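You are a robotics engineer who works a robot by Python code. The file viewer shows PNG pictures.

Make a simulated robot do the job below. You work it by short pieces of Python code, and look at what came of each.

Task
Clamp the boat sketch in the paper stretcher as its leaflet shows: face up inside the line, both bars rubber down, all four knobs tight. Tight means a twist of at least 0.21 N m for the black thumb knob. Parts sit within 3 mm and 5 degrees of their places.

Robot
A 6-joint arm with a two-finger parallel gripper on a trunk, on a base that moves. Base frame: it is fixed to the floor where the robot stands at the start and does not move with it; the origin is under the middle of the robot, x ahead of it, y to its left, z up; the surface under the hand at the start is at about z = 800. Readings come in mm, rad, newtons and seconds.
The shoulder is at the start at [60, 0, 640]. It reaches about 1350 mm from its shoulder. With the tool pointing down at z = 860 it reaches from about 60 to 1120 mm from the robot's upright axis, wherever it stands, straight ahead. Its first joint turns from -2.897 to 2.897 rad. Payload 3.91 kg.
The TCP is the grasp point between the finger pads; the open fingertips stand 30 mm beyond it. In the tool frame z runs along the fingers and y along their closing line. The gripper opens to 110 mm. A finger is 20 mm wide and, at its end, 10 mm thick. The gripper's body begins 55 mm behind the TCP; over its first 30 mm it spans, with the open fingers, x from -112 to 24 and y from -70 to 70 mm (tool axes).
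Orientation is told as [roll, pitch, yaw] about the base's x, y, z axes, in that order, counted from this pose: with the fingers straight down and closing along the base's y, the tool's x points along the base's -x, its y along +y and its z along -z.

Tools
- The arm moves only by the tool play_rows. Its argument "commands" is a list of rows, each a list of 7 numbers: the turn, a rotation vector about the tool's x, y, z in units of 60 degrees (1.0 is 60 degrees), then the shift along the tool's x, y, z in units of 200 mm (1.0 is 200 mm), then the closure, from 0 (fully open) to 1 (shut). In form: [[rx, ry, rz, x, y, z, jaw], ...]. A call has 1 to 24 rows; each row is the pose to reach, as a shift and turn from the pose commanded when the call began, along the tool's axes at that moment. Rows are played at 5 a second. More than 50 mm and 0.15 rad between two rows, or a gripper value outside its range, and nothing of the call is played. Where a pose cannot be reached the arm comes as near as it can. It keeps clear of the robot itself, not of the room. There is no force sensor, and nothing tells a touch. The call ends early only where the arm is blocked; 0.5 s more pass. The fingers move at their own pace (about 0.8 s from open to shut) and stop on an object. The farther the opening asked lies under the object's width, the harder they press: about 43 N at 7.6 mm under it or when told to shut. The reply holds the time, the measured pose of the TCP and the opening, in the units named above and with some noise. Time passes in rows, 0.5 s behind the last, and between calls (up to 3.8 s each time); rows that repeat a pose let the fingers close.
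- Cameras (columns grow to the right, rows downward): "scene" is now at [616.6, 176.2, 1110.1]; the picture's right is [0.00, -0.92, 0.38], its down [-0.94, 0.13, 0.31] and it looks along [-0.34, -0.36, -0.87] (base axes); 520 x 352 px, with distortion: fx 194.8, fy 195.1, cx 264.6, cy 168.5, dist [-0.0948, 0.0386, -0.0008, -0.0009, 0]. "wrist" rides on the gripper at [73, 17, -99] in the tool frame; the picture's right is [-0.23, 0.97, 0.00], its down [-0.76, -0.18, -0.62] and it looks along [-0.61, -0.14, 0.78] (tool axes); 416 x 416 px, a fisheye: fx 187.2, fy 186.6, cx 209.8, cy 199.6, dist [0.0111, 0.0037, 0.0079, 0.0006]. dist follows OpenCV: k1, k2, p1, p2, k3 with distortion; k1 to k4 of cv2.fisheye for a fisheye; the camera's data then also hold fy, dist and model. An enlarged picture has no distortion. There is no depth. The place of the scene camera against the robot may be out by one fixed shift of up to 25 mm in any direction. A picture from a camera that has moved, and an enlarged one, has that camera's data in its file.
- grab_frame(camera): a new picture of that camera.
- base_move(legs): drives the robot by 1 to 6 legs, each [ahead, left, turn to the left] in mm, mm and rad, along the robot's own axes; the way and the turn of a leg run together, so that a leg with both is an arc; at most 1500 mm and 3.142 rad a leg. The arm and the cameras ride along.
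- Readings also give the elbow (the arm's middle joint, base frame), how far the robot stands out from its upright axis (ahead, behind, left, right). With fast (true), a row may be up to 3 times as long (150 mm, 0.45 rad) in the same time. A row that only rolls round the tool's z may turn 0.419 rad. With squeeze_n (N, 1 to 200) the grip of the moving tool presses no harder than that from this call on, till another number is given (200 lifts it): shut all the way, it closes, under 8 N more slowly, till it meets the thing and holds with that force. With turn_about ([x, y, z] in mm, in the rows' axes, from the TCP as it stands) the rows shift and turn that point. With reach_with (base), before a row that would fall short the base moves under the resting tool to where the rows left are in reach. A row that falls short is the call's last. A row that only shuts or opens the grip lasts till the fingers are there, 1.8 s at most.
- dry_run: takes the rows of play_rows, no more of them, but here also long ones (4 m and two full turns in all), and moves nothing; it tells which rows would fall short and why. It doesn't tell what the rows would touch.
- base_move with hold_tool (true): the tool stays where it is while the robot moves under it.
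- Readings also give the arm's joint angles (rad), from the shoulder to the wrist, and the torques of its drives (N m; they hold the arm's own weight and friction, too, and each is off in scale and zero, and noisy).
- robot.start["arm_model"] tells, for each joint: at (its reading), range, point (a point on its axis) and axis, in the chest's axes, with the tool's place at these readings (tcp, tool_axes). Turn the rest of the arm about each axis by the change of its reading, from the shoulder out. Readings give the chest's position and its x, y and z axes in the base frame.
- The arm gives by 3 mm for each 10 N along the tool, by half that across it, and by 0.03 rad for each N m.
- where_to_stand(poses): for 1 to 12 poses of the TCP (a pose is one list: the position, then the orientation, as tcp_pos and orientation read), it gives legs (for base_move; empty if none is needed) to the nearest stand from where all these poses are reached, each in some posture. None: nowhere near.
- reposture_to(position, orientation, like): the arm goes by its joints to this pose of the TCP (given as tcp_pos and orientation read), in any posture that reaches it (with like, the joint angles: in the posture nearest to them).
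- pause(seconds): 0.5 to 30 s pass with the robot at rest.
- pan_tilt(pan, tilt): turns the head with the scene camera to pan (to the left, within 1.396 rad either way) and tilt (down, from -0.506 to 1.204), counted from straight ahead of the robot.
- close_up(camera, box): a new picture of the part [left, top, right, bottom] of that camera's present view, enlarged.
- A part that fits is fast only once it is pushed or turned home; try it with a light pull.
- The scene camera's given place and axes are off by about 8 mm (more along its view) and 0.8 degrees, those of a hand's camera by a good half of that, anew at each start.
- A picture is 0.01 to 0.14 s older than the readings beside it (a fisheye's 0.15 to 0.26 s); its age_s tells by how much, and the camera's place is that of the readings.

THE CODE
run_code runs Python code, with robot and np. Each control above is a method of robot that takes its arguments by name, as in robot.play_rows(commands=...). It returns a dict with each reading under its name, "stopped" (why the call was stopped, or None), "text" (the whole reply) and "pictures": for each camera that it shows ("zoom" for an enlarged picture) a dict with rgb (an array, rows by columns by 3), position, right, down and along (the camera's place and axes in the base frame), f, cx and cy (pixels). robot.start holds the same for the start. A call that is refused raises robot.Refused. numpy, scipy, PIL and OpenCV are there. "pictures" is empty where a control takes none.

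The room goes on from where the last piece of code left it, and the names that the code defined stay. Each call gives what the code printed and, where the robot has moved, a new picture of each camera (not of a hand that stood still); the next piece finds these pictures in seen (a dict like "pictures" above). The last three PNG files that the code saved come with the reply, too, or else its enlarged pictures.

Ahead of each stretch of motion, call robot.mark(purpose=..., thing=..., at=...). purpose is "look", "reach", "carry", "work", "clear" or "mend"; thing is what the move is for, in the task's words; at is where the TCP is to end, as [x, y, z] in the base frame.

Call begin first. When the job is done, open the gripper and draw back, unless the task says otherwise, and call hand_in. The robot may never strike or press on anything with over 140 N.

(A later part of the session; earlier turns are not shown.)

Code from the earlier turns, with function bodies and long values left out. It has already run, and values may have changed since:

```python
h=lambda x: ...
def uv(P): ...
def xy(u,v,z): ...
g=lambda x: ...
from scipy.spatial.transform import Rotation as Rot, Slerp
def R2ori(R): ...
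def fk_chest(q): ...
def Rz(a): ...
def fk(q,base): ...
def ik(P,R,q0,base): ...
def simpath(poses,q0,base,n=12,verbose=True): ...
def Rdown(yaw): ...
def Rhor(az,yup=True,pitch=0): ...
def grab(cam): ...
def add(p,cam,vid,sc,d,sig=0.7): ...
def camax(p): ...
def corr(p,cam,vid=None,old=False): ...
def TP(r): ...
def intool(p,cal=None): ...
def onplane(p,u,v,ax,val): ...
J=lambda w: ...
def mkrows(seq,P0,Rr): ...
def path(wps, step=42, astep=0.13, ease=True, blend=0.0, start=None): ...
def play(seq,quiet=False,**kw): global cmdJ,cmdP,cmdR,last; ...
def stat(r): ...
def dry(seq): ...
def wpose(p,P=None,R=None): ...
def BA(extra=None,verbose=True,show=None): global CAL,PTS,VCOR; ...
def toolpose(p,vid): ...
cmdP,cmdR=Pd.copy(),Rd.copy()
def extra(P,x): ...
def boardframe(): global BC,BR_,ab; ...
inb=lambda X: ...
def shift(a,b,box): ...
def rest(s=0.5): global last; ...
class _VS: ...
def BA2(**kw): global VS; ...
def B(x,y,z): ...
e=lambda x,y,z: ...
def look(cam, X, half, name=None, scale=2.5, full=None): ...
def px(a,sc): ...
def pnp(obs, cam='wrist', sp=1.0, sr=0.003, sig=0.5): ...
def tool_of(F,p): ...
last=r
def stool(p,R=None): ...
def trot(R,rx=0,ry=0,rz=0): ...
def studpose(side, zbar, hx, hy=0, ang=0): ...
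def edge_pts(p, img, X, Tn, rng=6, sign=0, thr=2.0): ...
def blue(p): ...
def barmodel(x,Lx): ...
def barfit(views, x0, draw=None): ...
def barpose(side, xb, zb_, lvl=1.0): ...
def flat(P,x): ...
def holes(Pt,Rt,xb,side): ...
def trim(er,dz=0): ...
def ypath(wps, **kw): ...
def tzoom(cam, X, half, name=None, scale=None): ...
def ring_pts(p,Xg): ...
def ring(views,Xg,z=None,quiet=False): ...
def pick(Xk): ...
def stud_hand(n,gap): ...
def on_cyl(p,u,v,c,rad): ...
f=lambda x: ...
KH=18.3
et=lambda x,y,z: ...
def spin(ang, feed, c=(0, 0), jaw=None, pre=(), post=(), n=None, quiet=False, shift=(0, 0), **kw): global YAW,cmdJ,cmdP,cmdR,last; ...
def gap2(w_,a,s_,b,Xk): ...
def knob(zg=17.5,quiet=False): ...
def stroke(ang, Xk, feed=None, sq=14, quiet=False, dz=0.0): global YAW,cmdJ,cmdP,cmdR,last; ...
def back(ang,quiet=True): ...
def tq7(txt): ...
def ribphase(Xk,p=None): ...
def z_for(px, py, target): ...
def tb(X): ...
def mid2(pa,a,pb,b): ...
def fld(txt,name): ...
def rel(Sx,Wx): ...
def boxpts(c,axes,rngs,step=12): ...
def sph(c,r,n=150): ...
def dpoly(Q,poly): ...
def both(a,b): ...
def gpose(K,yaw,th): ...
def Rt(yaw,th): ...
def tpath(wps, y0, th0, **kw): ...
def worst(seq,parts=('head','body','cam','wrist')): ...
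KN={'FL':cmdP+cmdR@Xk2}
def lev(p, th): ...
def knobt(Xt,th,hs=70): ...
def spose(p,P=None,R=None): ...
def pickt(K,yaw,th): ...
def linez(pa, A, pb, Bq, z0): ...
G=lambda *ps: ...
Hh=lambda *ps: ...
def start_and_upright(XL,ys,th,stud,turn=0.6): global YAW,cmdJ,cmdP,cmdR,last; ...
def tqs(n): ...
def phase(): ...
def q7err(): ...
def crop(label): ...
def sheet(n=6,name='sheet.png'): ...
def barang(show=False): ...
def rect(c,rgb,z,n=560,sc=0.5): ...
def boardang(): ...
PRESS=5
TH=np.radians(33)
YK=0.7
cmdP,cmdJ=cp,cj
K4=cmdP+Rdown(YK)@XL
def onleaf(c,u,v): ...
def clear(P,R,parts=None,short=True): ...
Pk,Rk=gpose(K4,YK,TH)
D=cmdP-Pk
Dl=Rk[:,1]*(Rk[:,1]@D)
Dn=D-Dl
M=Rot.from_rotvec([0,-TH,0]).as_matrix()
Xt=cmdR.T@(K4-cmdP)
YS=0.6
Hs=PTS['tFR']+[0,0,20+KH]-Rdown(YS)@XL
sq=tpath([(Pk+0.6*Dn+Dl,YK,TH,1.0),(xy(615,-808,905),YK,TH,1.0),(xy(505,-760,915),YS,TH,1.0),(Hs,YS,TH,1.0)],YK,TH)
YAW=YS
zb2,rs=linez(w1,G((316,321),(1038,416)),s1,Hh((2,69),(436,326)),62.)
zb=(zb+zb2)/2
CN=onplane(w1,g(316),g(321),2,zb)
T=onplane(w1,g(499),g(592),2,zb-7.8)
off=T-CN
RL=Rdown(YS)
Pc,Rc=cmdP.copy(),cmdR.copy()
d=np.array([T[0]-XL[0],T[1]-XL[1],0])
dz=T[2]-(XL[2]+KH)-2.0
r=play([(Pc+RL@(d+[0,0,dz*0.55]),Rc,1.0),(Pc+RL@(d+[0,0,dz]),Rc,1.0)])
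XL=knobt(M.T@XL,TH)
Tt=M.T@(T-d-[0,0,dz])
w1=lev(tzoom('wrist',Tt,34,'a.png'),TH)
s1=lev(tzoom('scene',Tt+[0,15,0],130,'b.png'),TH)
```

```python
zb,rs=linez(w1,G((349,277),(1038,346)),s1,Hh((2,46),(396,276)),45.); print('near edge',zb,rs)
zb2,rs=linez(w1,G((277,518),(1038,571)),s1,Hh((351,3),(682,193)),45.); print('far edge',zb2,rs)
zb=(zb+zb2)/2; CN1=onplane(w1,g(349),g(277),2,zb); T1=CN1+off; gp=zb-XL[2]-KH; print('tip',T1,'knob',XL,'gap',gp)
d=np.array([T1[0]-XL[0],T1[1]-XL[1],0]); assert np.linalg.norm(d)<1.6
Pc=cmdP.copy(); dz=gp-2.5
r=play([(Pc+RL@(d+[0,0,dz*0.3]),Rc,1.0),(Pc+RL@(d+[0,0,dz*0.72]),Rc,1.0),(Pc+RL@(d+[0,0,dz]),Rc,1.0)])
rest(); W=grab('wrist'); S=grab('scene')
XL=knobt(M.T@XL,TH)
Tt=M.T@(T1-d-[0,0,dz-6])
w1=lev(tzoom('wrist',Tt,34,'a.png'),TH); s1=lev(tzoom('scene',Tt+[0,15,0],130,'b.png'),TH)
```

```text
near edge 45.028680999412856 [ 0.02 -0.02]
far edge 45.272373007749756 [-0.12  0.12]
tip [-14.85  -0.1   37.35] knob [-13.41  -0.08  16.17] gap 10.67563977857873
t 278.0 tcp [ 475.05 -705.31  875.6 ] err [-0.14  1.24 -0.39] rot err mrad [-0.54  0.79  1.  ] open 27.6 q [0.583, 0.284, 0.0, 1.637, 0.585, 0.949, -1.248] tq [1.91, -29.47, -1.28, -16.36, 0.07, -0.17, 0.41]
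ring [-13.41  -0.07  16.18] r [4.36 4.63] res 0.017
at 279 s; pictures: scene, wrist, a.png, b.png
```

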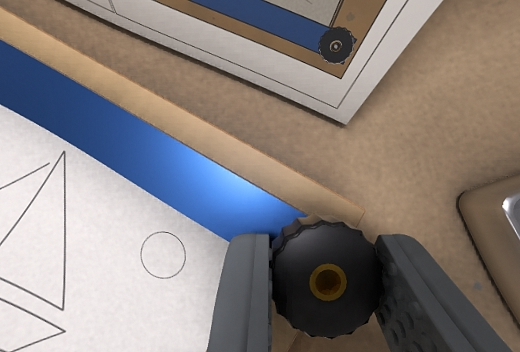

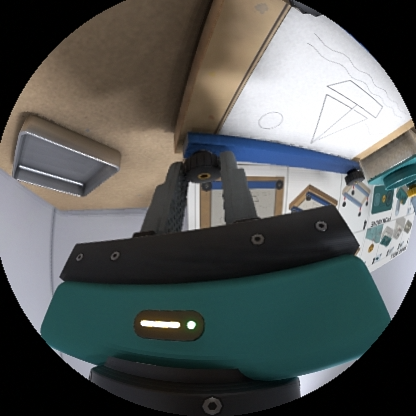

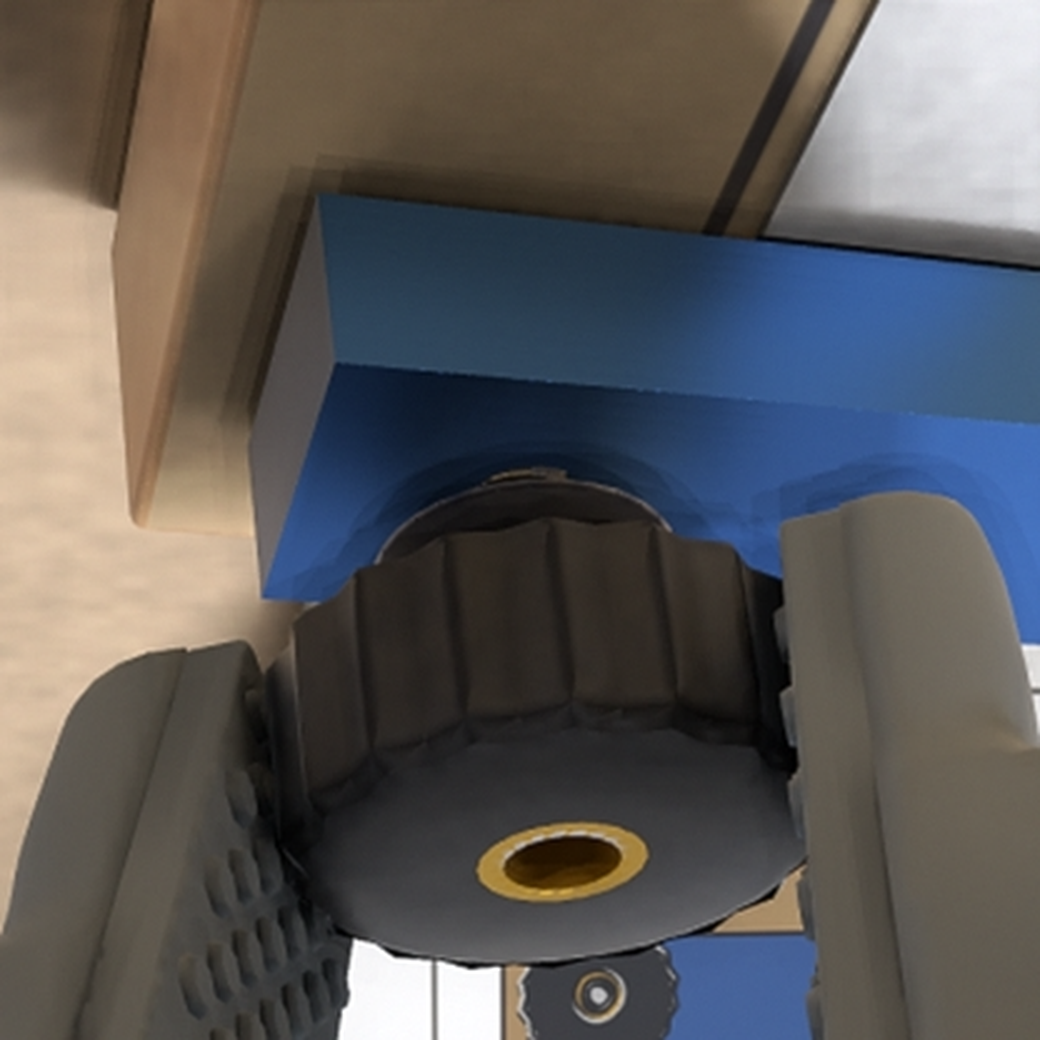

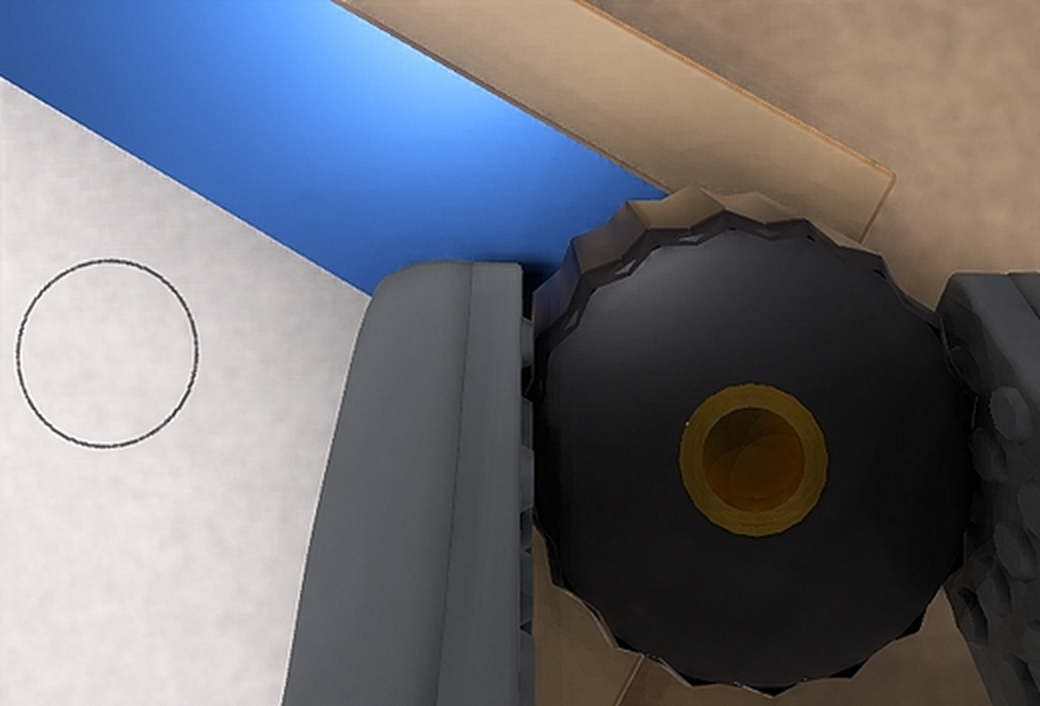

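```python
zb,rs=linez(w1,G((335,363),(1038,424)),s1,Hh((2,77),(368,295)),39.); gp=zb-XL[2]-KH; CN2=onplane(w1,g(335),g(363),2,zb); print('gap',gp,'tip',CN2+off,XL)
Kc=cmdP+Rdown(YS)@XL; print([clear(Kc+[0,0,13],Rdown(y),('head','cam','body'))[0] for y in (-0.4,-0.14,0.18,0.5,2.6,3.6)])
assert gp<4.3
r=start_and_upright(XL,YS,TH,'FR')
rest(); W=grab('wrist'); S=grab('scene'); Xk=knob()
wS=tzoom('wrist',[0,0,30],45,'a.png'); sS=tzoom('scene',[0,0,36],130,'b.png')
```

```text
gap 3.503211121721904 tip [-13.6   -0.26  30.18] [-13.41  -0.07  16.18]
[('head-leaf', 23), ('head-leaf', 26), ('head-leaf', 34), ('head-leaf', 28), ('head-board', 36), ('head-board', 36)]
every row is in reach
t 282.7 tcp [ 487.57 -701.28  877.1 ] err [ 0.11 -0.14 -0.92] rot err mrad [ 4.97  0.56 -0.22] open 37.4 q [0.461, 0.403, 0.0, 1.398, 0.003, 1.335, -2.852] tq [-1.11, -34.52, -1.34, -17.52, -0.14, 0.14, 0.4]
ring [-0.81 -0.61 17.76] r [4.58 4.35] res 0.046
at 283 s; pictures: scene, wrist, a.png, b.png
```

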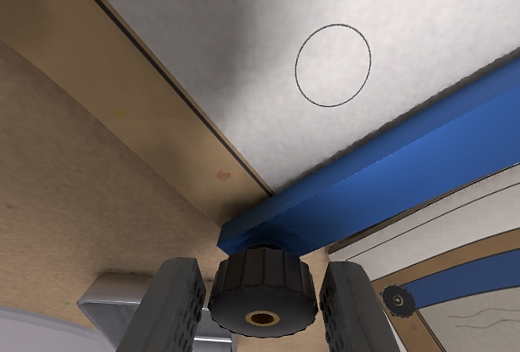

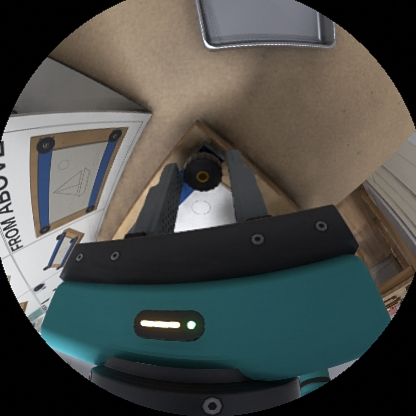

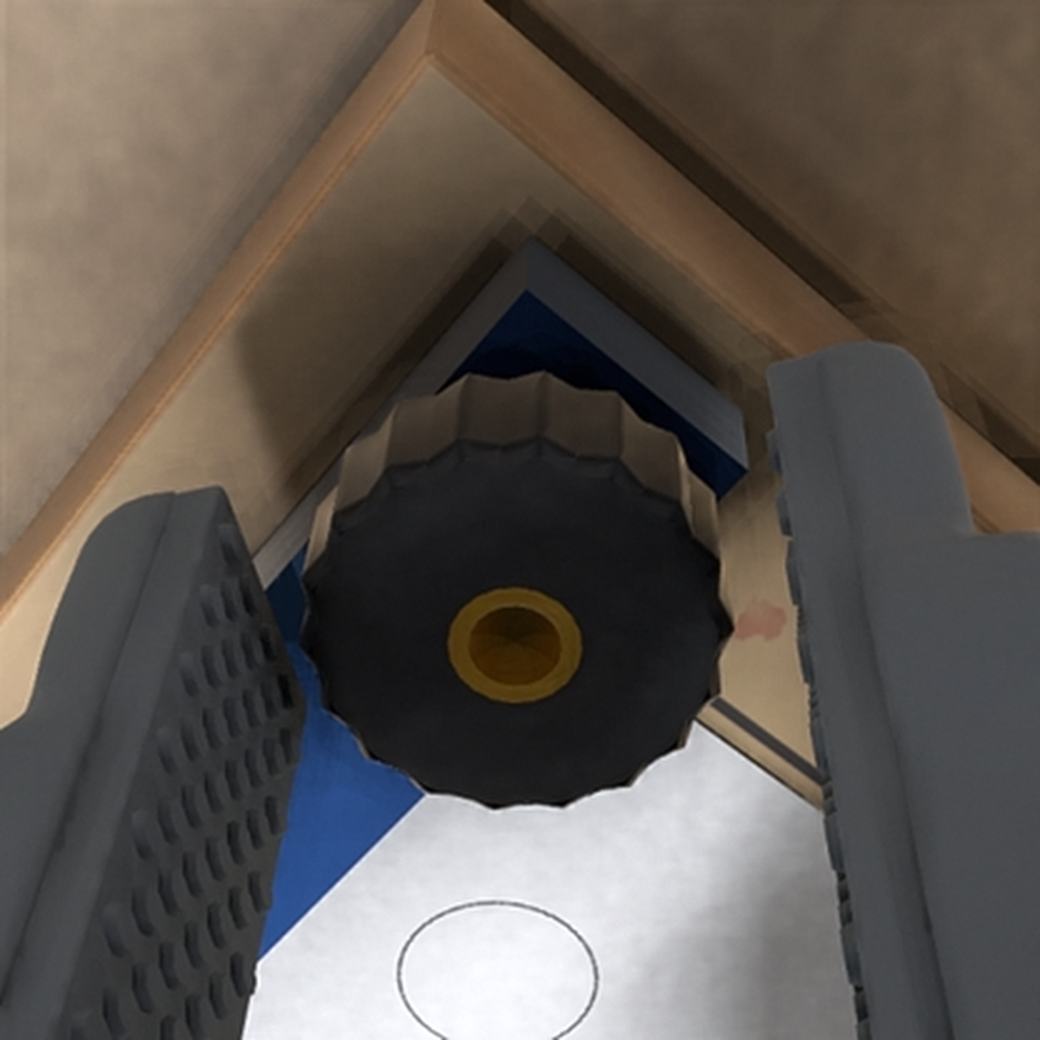

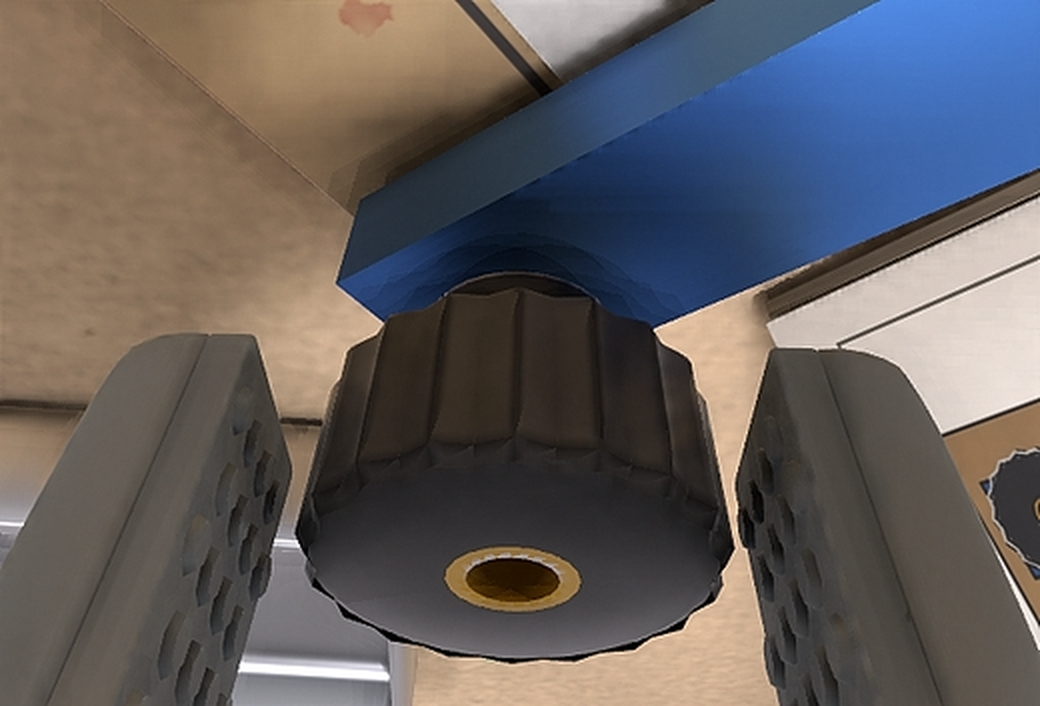

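```python
C0,er=mid2(sS,(h(336),h(284)),wS,(g(749),g(470))); print(C0,er,'gap',C0[2]-Xk[2]-KH)
r=stroke(5.72,Xk,feed=1.2,dz=Xk[2]-17.5); r=back(5.72); Xk=knob()
assert abs(Xk[2]-17.5)<1.3
for i in range(2):
    r=stroke(5.72,Xk,dz=Xk[2]-17.5 if abs(Xk[2]-17.5)>0.6 else 0); r=back(5.72); Xk=knob()
    assert abs(Xk[2]-17.5)<1.3
rest(); Xk=knob()
W=grab('wrist'); S=grab('scene')
wS=tzoom('wrist',[0,0,30],45,'a.png'); sS=tzoom('scene',[0,0,36],130,'b.png')
```

```text
[-2.55 16.63 39.33] 0.46254344294647187 gap 3.264962332310823
t 287.8 tcp [ 486.77 -700.63  875.5 ] err [-0.47 -0.48 -1.05] rot err mrad [-0.03  1.   -3.22] open 28.2 q [0.457, 0.403, 0.0, 1.401, 0.0, 1.335, 2.873] tq [-1.65, -33.48, -1.41, -17.99, 0.0, -0.2, 0.38]
ring [ 0.52 -0.18 17.57] r [4.57 4.34] res 0.036
t 296.1 tcp [ 487.   -700.47  874.5 ] err [-0.75 -0.11 -1.14] rot err mrad [-1.94 -2.06 -3.22] open 28.5 q [0.457, 0.401, 0.0, 1.403, 0.0, 1.328, 2.873] tq [3.54, -33.35, -1.27, -17.43, -0.62, 0.16, 0.37]
ring [-0.04 -0.   16.72] r [4.56 3.45] res 0.027
t 304.3 tcp [ 487.4  -700.54  873.8 ] err [-0.32 -0.21 -1.71] rot err mrad [-0.91 -3.03 -1.22] open 28.6 q [0.457, 0.401, 0.0, 1.407, 0.002, 1.326, 2.871] tq [-0.19, -35.19, -1.43, -18.02, -0.26, 0.28, 0.32]
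ring [ 0.13 -0.36 17.61] r [4.58 4.32] res 0.019
ring [ 1.07 -0.46 17.87] r [4.57 4.36] res 0.035
at 309 s; pictures: scene, wrist, a.png, b.png
```

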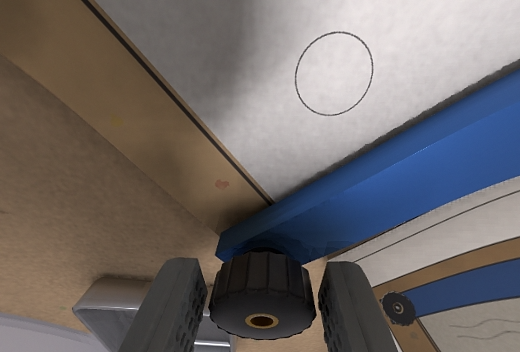

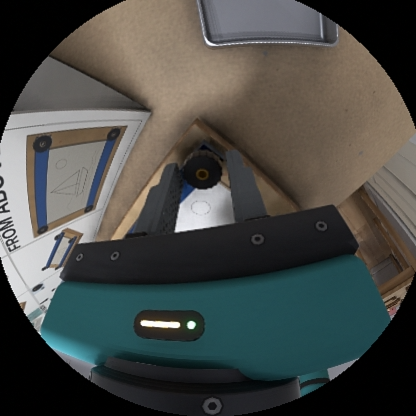

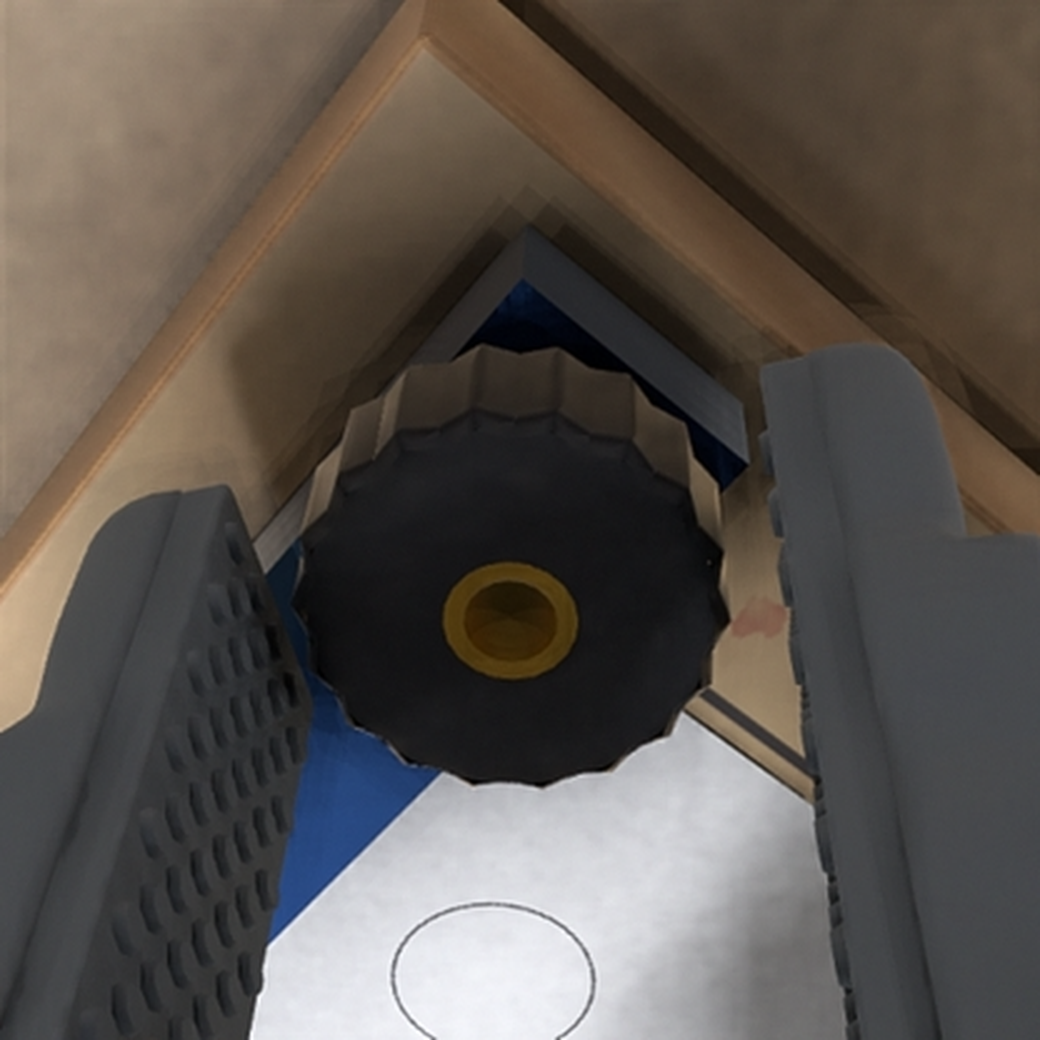

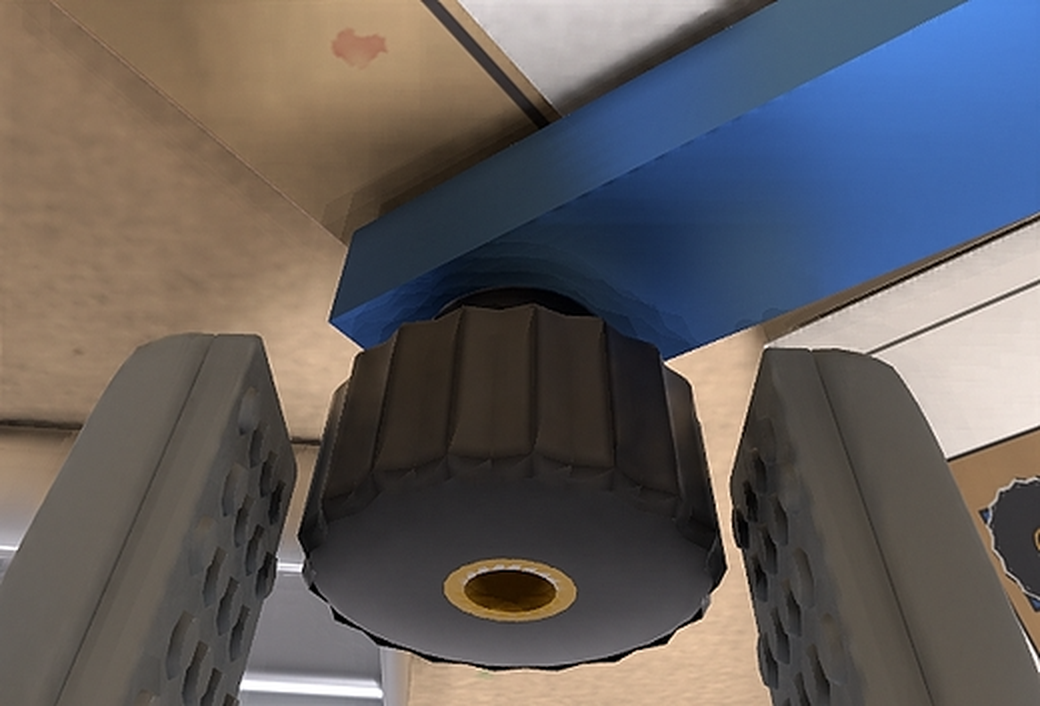

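```python
C0,er=mid2(sS,(h(328),h(321)),wS,(g(749),g(462))); gp=C0[2]-Xk[2]-KH; print(C0,er,'gap',gp)
assert 0.2<gp<1.0
r=stroke(5.72,Xk); print(tqs(1),q7err()); r=back(5.72); rest(); Xk=knob()
W=grab('wrist'); S=grab('scene')
wS=tzoom('wrist',[0,0,30],45,'a.png'); sS=tzoom('scene',[0,0,36],130,'b.png')
```

```text
[-0.66 16.9  36.85] 0.613612755833445 gap 0.6805450075634347
t 313.0 tcp [ 489.8  -701.28  872.9 ] err [ 0.98 -0.6  -1.7 ] rot err mrad [-2.91 -3.08 -7.22] open 28.7 q [0.457, 0.405, 0.0, 1.4, -0.002, 1.328, 2.878] tq [0.11, -36.5, -1.24, -15.92, -0.18, 1.06, 0.3]
[0.3] 6.789167024005227
ring [ 0.91  1.81 18.01] r [4.58 4.31] res 0.033
at 317 s; pictures: scene, wrist, a.png, b.png
```

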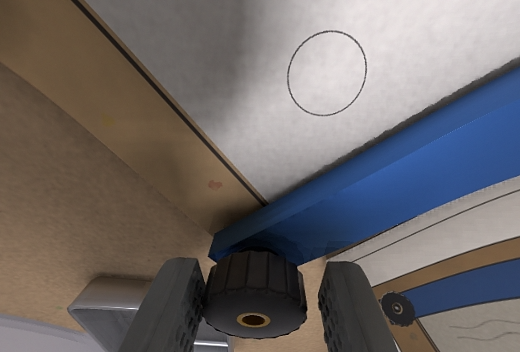

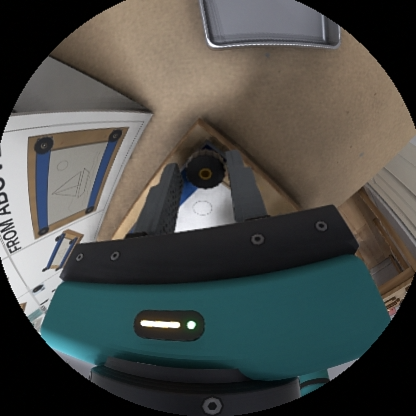

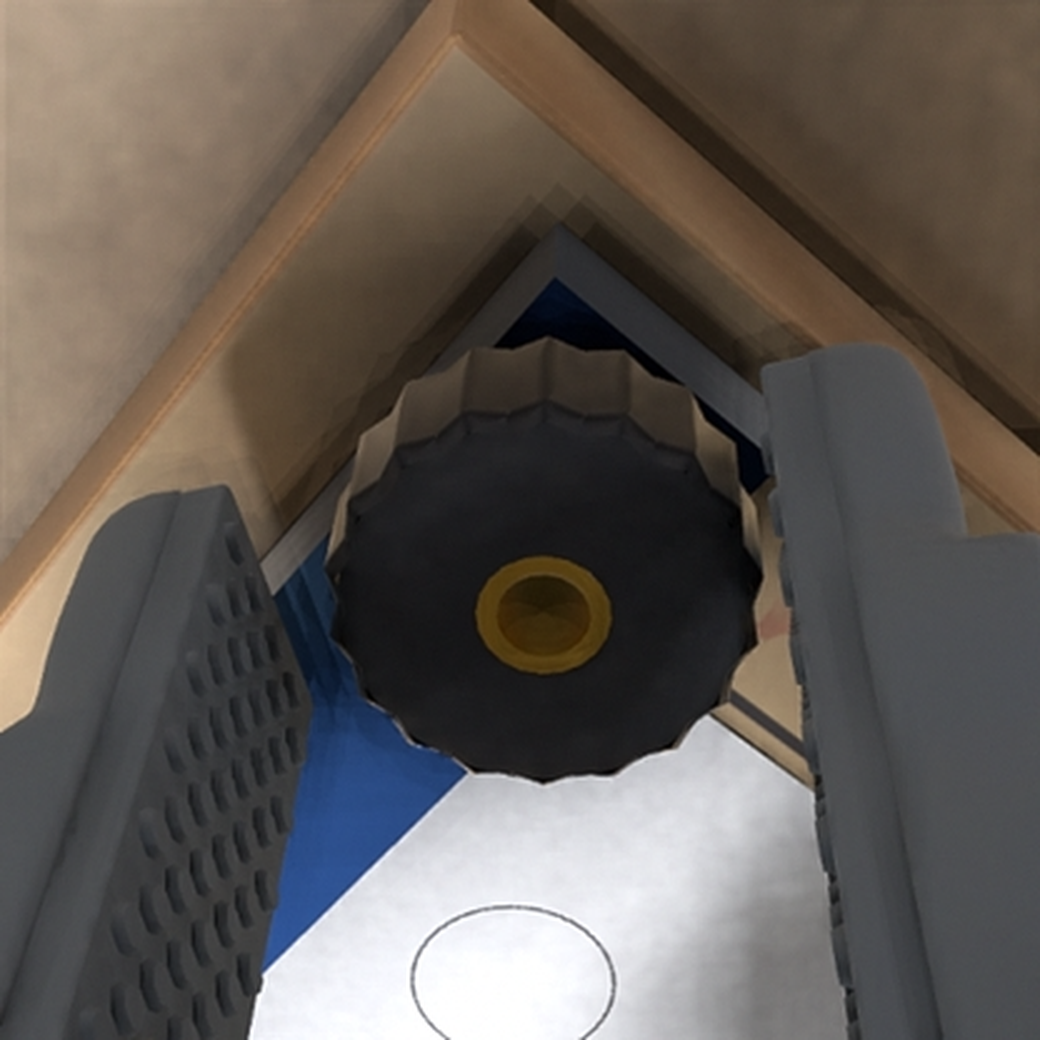

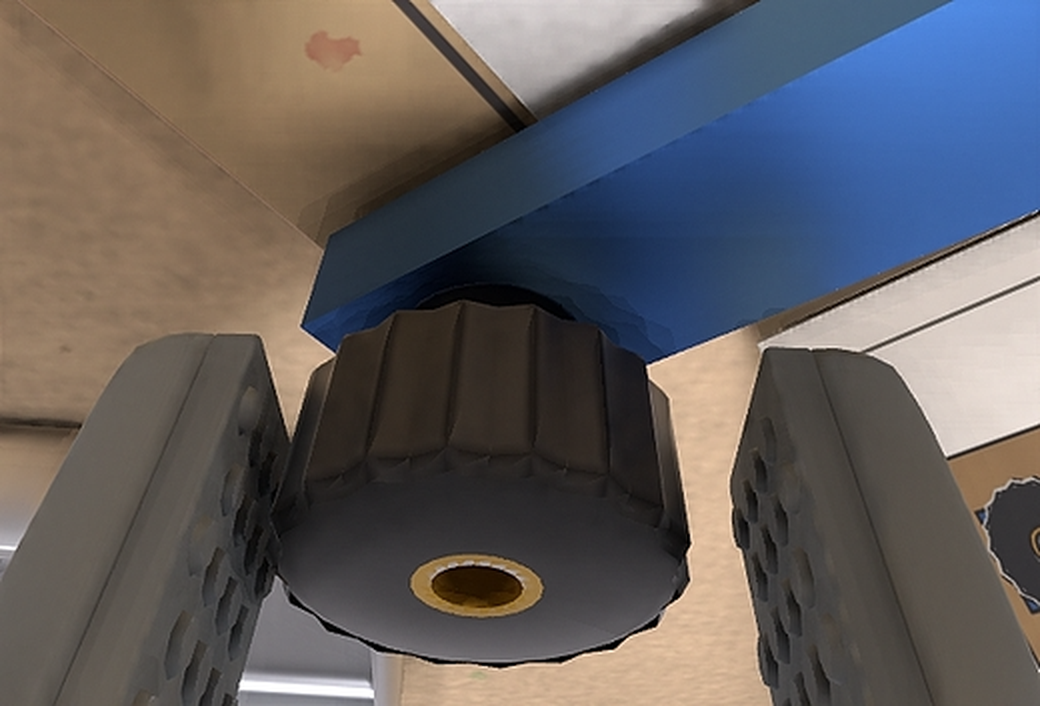

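```python
def tighten(tot,goal=0.71,step=0.35,qmax=2.56):
    # firm grip, light push; steps until the wrist's torque reading says tight
    while last['joint angles'][-1]<qmax:
        Xk=knob(quiet=True); c=Xk[:2] if np.linalg.norm(Xk[:2])<1.2 else (0,0)
        spin(step,0.05,c=c,n=2,quiet=True); tot+=step; qe=q7err(); t=tqs(1)
        print('turned %.2f'%tot,'tq',t,'q7err %.0f'%qe,last['opening'],Xk)
        if t[0]>=goal or (t[0]>=goal-0.06 and qe<-16): break
    rest(); crop('%.2f'%tot); print('board',boardang()); return tot
def press(mm=5):
    global PRESS
    Pc=cmdP.copy(); play([(Pc-[0,0,mm*0.3],cmdR.copy(),1.0),(Pc-[0,0,mm],cmdR.copy(),1.0)],squeeze_n=200); PRESS=mm
r=stroke(3.0,Xk,sq=20,dz=0.4); tot=3.0; print(tqs(1),q7err()); crop('3.0')
if last['joint torques'][-1]<0.66:
    press(); crop('press'); tot=tighten(tot)
sheet(3)
```

```text
t 320.3 tcp [ 488.82 -702.22  873.9 ] err [0.49 0.43 0.18] rot err mrad [3.36 2.95 7.78] open 28.7 q [0.461, 0.408, 0.0, 1.4, 0.002, 1.333, 0.141] tq [1.51, -34.85, -0.76, -17.32, -0.34, 0.04, 0.51]
[0.51] -7.748615062812048
t 321.0 tcp [ 488.82 -702.22  873.9 ] err [0.49 0.43 5.18] rot err mrad [3.37 2.94 0.78] open 28.2 q [0.461, 0.408, 0.0, 1.398, 0.002, 1.333, 0.148] tq [1.92, -28.56, 0.01, -11.93, -0.39, 0.17, 0.44]
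turned 3.35 tq [0.63] q7err -16 28.2 [ 0.84 -0.09 17.32]
turned 3.70 tq [0.51] q7err -19 28.2 [ 0.84 -0.13 17.32]
turned 4.05 tq [0.6] q7err -18 27.7 [ 0.78 -0.14 17.33]
turned 4.40 tq [0.65] q7err -17 27.7 [ 1.63 -0.08 16.63]
board -1.25
at 325 s; pictures: scene, wrist, sheet.png
```

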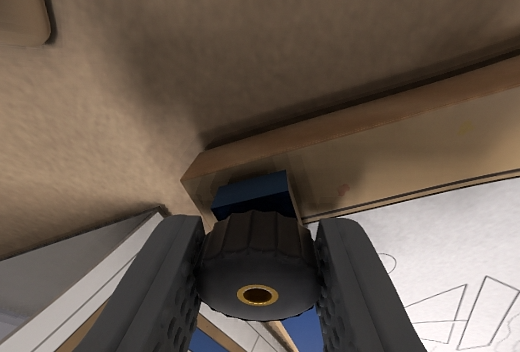

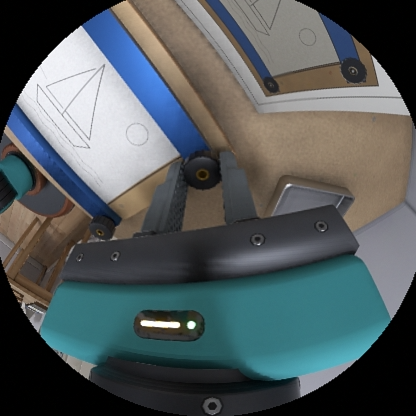

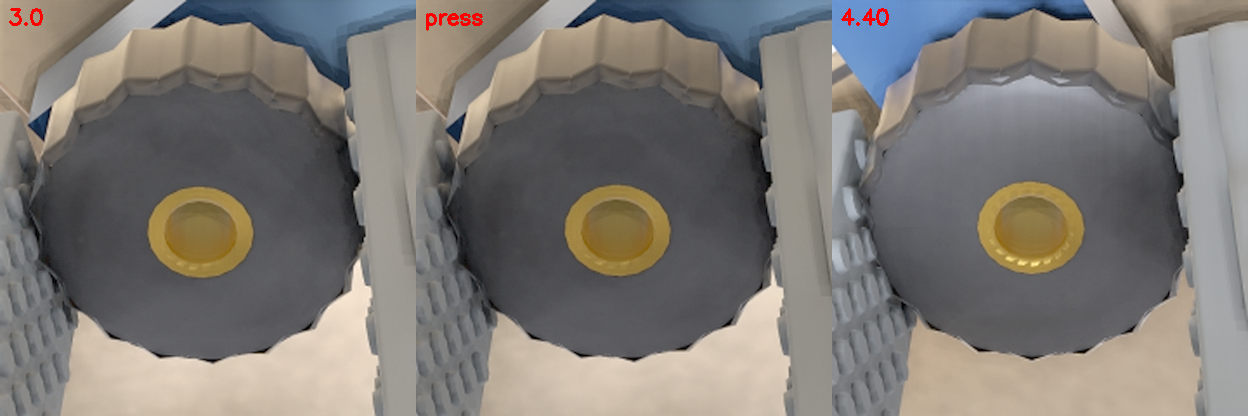

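```python
def tighten(tot,goal=0.71,step=0.35,qmax=2.56,nmax=9):
    for i in range(nmax):
        if last['joint angles'][-1]>=qmax: print('end of the wrist range'); break
        Xk=knob(quiet=True); c=Xk[:2] if np.linalg.norm(Xk[:2])<2 else (0,0)
        spin(step,0.05,c=c,n=2,quiet=True); tot+=step; qe=q7err(); t=tqs(1)
        print('turned %.2f'%tot,'tq',t,'q7err %.0f'%qe,last['opening'],Xk,last['joint torques'])
        if t[0]>=goal: break
    print('after',tqs(2)); crop('%.2f'%tot); print('board',boardang()); return tot
tot=tighten(tot,nmax=2); sheet(3)
```

```text
turned 4.75 tq [0.71] q7err -22 27.7 [ 1.61  0.02 16.52] [1.94, -28.4, -1.4, -13.42, -0.42, -0.15, 0.71]
after [0.71, 0.61]
board -1.5
at 327 s; pictures: scene, wrist, sheet.png
```

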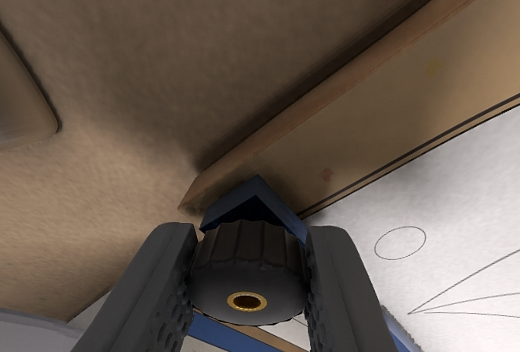

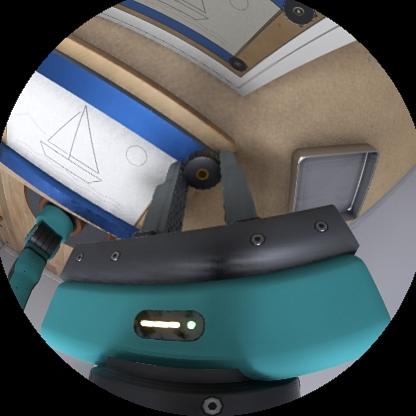

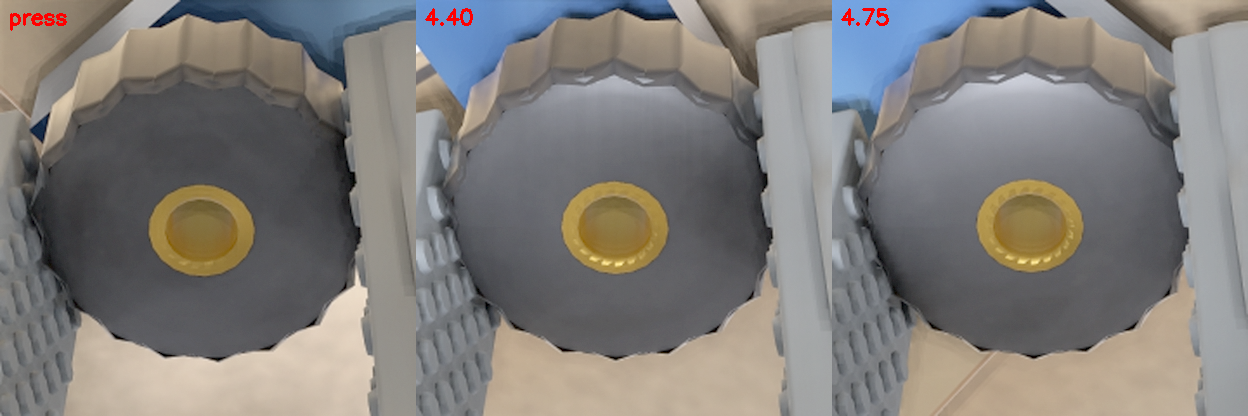

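```python
KN['FR']=cmdP+[0,0,PRESS-0.8]+cmdR@np.array([1.6,0,16.5]); print(uv(KN['FR']),YAW)
def hop(K,yaw,zk=46,via=None):
    # ease the push, open, rise and go over the knob whose top is at K, unwinding the wrist on the way
    global cmdP,cmdJ,YAW
    P0=cmdP+[0,0,PRESS-0.8]; H=K+[0,0,zk]; y0=YAW; cp,cj=cmdP,cmdJ; cmdP,cmdJ=P0,J(44)
    mid=(P0+H)/2; mid[2]=H[2]+18
    if via is not None: mid=mid+via
    sq=tpath([(P0+[0,0,38],y0+(yaw-y0)*0.14,0,J(44)),(mid,y0+(yaw-y0)*0.58,0,J(44)),(H,yaw,0,J(44))],y0,0,astep=0.33,step=34,blend=0.8); cmdP,cmdJ=cp,cj
    seq=[(P0,cmdR.copy(),1.0),(P0,cmdR.copy(),J(44))]+sq
    print(len(seq),worst(seq[2:],('head','cam','body')),[round(float(P[2])) for P,R,j in seq]); return seq,H
KF=xy(509,-479.5,KN['FR'][2]); seq,H=hop(KF,2.3,via=xy(-20,0,0)-xy(0,0,0)); print(dry(seq))
assert worst(seq[2:],('head','cam','body'))[0]>15
robot.mark(purpose='reach',thing='black thumb knob',at=H.tolist())
r=play(seq,fast=True); YAW=2.3
rest(); W=grab('wrist'); S=grab('scene'); Xk=knob(46); K=cmdP+cmdR@Xk; print(uv(K))
print([clear(K+[0,0,17],Rdown(y),('head','cam','body'))[0] for y in (-0.4,-0.14,0.18,0.5,0.8)])
```

```text
[ 488.28 -701.65  856.17] -2.1397827724283873
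17 (45, 'head-leaf', 9) [873, 873, 883, 902, 911, 913, 915, 916, 918, 919, 918, 915, 912, 909, 905, 903, 902]
would fall short: row 13, 14, 15, 16, 17 (row 13: joint 6 at its end (1 is at the shoulder); short by 9.0 mm and 1.902 rad; another posture of the arm reaches the last pose; with reach_with the robot looks for a place from which the rows are in reach)
t 330.7 tcp [ 508.44 -480.15  900.9 ] err [-0.56 -0.65 -1.27] rot err mrad [-1.49 -1.34  5.  ] open 43.6 q [0.185, 0.325, 0.0, 1.471, 0.0, 1.34, -2.269] tq [0.04, -31.7, -1.39, -17.33, -0.06, 0.0, 0.29]
ring [-2.69  2.77 43.52] r [4.51 4.63] res 0.145
[ 505.24 -478.65  858.65]
[('head-leaf', 9), ('head-leaf', 12), ('head-leaf', 20), ('head-leaf', 12), ('head-leaf', 9)]
at 331 s; pictures: scene, wrist, 746_zoom.png, 747_zoom.png
```

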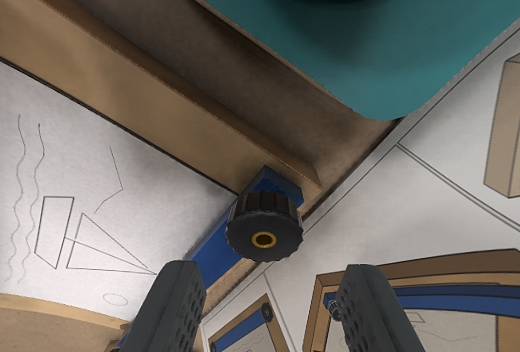

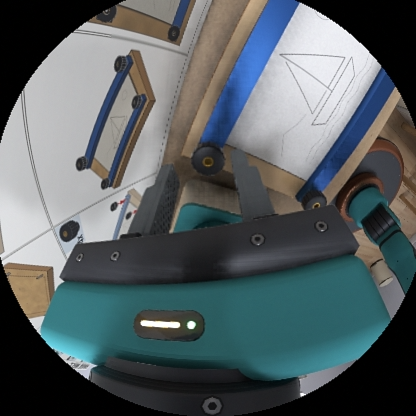

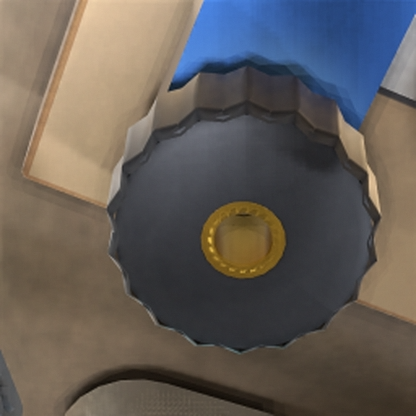

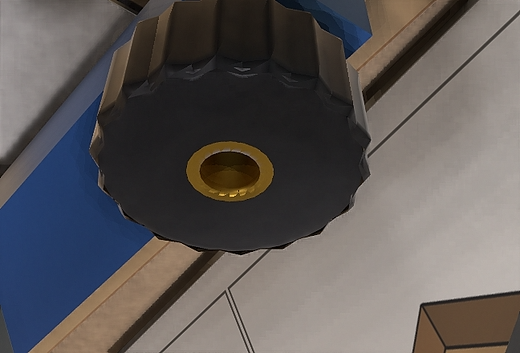

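```python
def regrip(Xk,mm=4.5):
    global PRESS
    Pk=cmdP+cmdR@np.array([Xk[0],Xk[1],Xk[2]-17.8]); Rk=cmdR.copy(); hg=Xk[2]-17.8
    robot.mark(purpose='reach',thing='black thumb knob',at=Pk.tolist())
    r=play([(Pk+[0,0,hg*0.55],Rk,J(42)),(Pk+[0,0,hg*0.15],Rk,J(39)),(Pk,Rk,J(38))],quiet=True)
    rest(); X=knob(17.8); Pk=cmdP+cmdR@np.array([X[0],X[1],0])
    robot.mark(purpose='work',thing='black thumb knob',at=Pk.tolist())
    sq=([(Pk,Rk,J(38))] if np.linalg.norm(X[:2])>0.4 else []); Pk=Pk if sq else cmdP.copy()
    r=play(sq+[(Pk,Rk,1.0),(Pk-[0,0,mm*0.4],Rk,1.0),(Pk-[0,0,mm],Rk,1.0)],squeeze_n=200); PRESS=mm
    assert 26<r['opening']<30
regrip(Xk); crop('0')
tot=tighten(0.0,goal=0.56,step=0.5,nmax=8); sheet(3)
```

```text
ring [ 0.43 -0.25 19.27] r [4.52 4.43] res 0.050
t 334.1 tcp [ 505.19 -477.93  876.6 ] err [-0.49  0.96  4.65] rot err mrad [ 0.75  0.67 -0.  ] open 28.3 q [0.185, 0.326, 0.0, 1.515, 0.0, 1.297, -2.265] tq [0.79, -25.89, -1.63, -15.27, -0.22, -0.41, 0.26]
turned 0.50 tq [0.3] q7err -6 28.3 [ 0.47  0.   19.39] [0.94, -26.03, -1.39, -15.59, -0.23, -0.66, 0.3]
turned 1.00 tq [0.23] q7err -5 28.3 [ 0.44 -0.02 19.43] [0.27, -26.59, -0.97, -14.49, -0.16, -0.11, 0.23]
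turned 1.50 tq [0.33] q7err -4 28.3 [ 0.43 -0.05 19.48] [-2.01, -24.89, -1.11, -15.5, 0.11, -0.99, 0.33]
turned 2.00 tq [0.41] q7err -8 28.3 [ 0.47  0.02 19.4 ] [0.18, -25.37, -0.86, -15.27, -0.38, -0.82, 0.41]
turned 2.50 tq [0.44] q7err -8 28.3 [ 0.47 -0.01 19.41] [0.11, -25.58, -1.64, -15.22, -0.31, -0.7, 0.44]
turned 3.00 tq [0.4] q7err -10 28.3 [ 0.46 -0.06 19.45] [1.07, -26.17, -1.46, -15.34, -0.38, -0.7, 0.4]
turned 3.50 tq [0.48] q7err -3 28.2 [ 0.49 -0.11 19.45] [1.01, -25.89, -0.74, -14.92, -0.33, -0.72, 0.48]
turned 4.00 tq [0.64] q7err -16 27.7 [ 0.51 -0.11 19.5 ] [0.18, -25.73, -1.0, -14.39, -0.28, -1.14, 0.64]
after [0.64, 0.54]
board -1.25
at 342 s; pictures: scene, wrist, sheet.png
```

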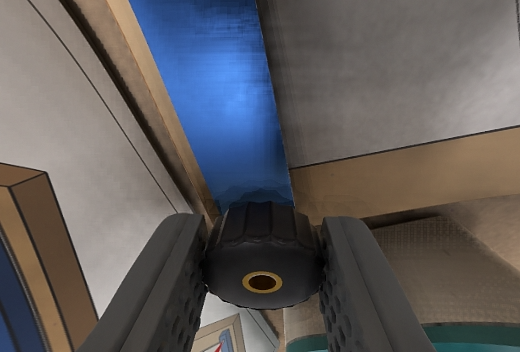

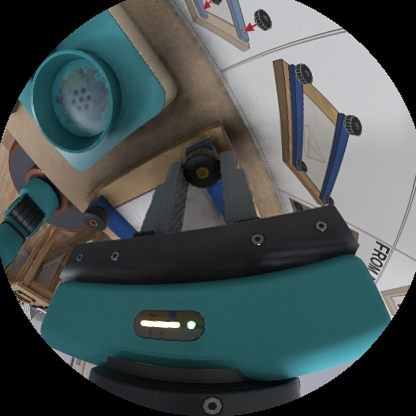

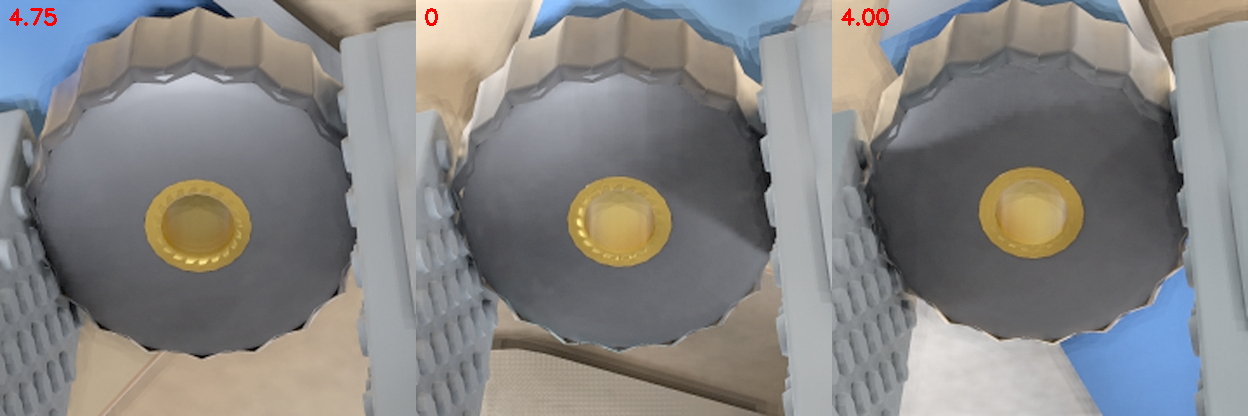

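```python
tot=tighten(tot,goal=0.70,nmax=3); sheet(3)
```

```text
turned 4.35 tq [0.61] q7err -13 27.6 [ 1.55 -0.11 19.15] [0.92, -27.3, -1.45, -14.74, -0.31, 0.03, 0.61]
turned 4.70 tq [0.63] q7err -16 27.6 [ 1.4  -0.03 19.04] [0.48, -26.25, -0.92, -14.24, -0.15, -0.11, 0.63]
turned 5.05 tq [0.59] q7err -14 27.6 [ 1.38 -0.02 19.  ] [-0.6, -25.96, -1.37, -12.58, 0.34, -0.35, 0.59]
after [0.59, 0.57]
board -1.5
at 346 s; pictures: scene, wrist, sheet.png
```

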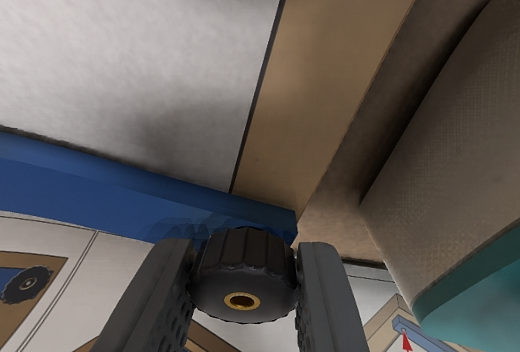

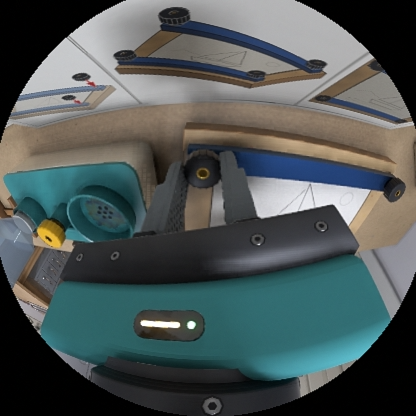

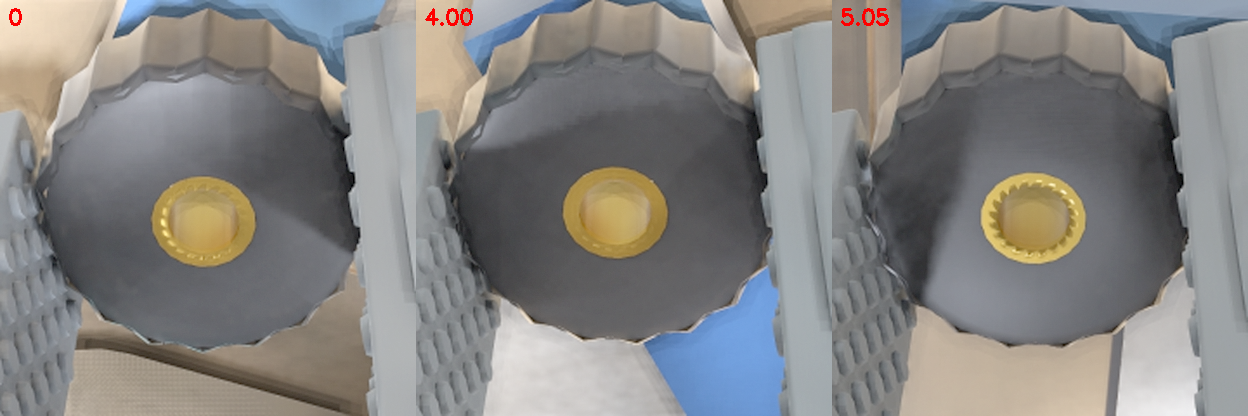

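```python
def rewind(ang):
    P0=cmdP+[0,0,PRESS-0.8]; R0_=cmdR.copy(); n=int(np.ceil(ang/0.41))
    play([(P0,R0_,1.0),(P0,R0_,J(38))]+[(P0,R0_@Rz(-ang*k/n),J(38)) for k in range(1,n+1)],quiet=True)
    global YAW; YAW+=ang
def reclose(mm=5):
    global PRESS
    rest(); X=knob(17.8); Rk=cmdR.copy(); Pk=cmdP+cmdR@np.array([X[0],X[1],X[2]-17.3])
    r=play([(Pk,Rk,J(38)),(Pk,Rk,1.0),(Pk-[0,0,mm*0.4],Rk,1.0),(Pk-[0,0,mm],Rk,1.0)],squeeze_n=200); PRESS=mm
rewind(1.6); reclose(); crop('0')
tot2=tighten(0.0,goal=0.70,nmax=3); sheet(3)
```

```text
ring [-0.57  0.93 18.82] r [4.54 4.62] res 0.026
t 349.3 tcp [ 504.62 -478.23  872.  ] err [-1.18  0.91  3.42] rot err mrad [-0.41  0.91  2.  ] open 27.5 q [0.185, 0.328, 0.0, 1.518, 0.002, 1.293, 1.183] tq [-1.79, -26.12, -1.23, -13.74, -0.09, -0.19, 0.27]
turned 0.35 tq [0.68] q7err -23 27.6 [ 0.13 -0.09 17.49] [1.64, -25.26, -1.02, -12.16, -0.41, -0.08, 0.68]
turned 0.70 tq [1.03] q7err -18 27.9 [ 0.37 -0.16 17.37] [0.75, -25.21, -1.38, -12.72, -0.12, 0.09, 1.03]
after [1.03, 0.83]
board -1.5
at 352 s; pictures: scene, wrist, sheet.png
```

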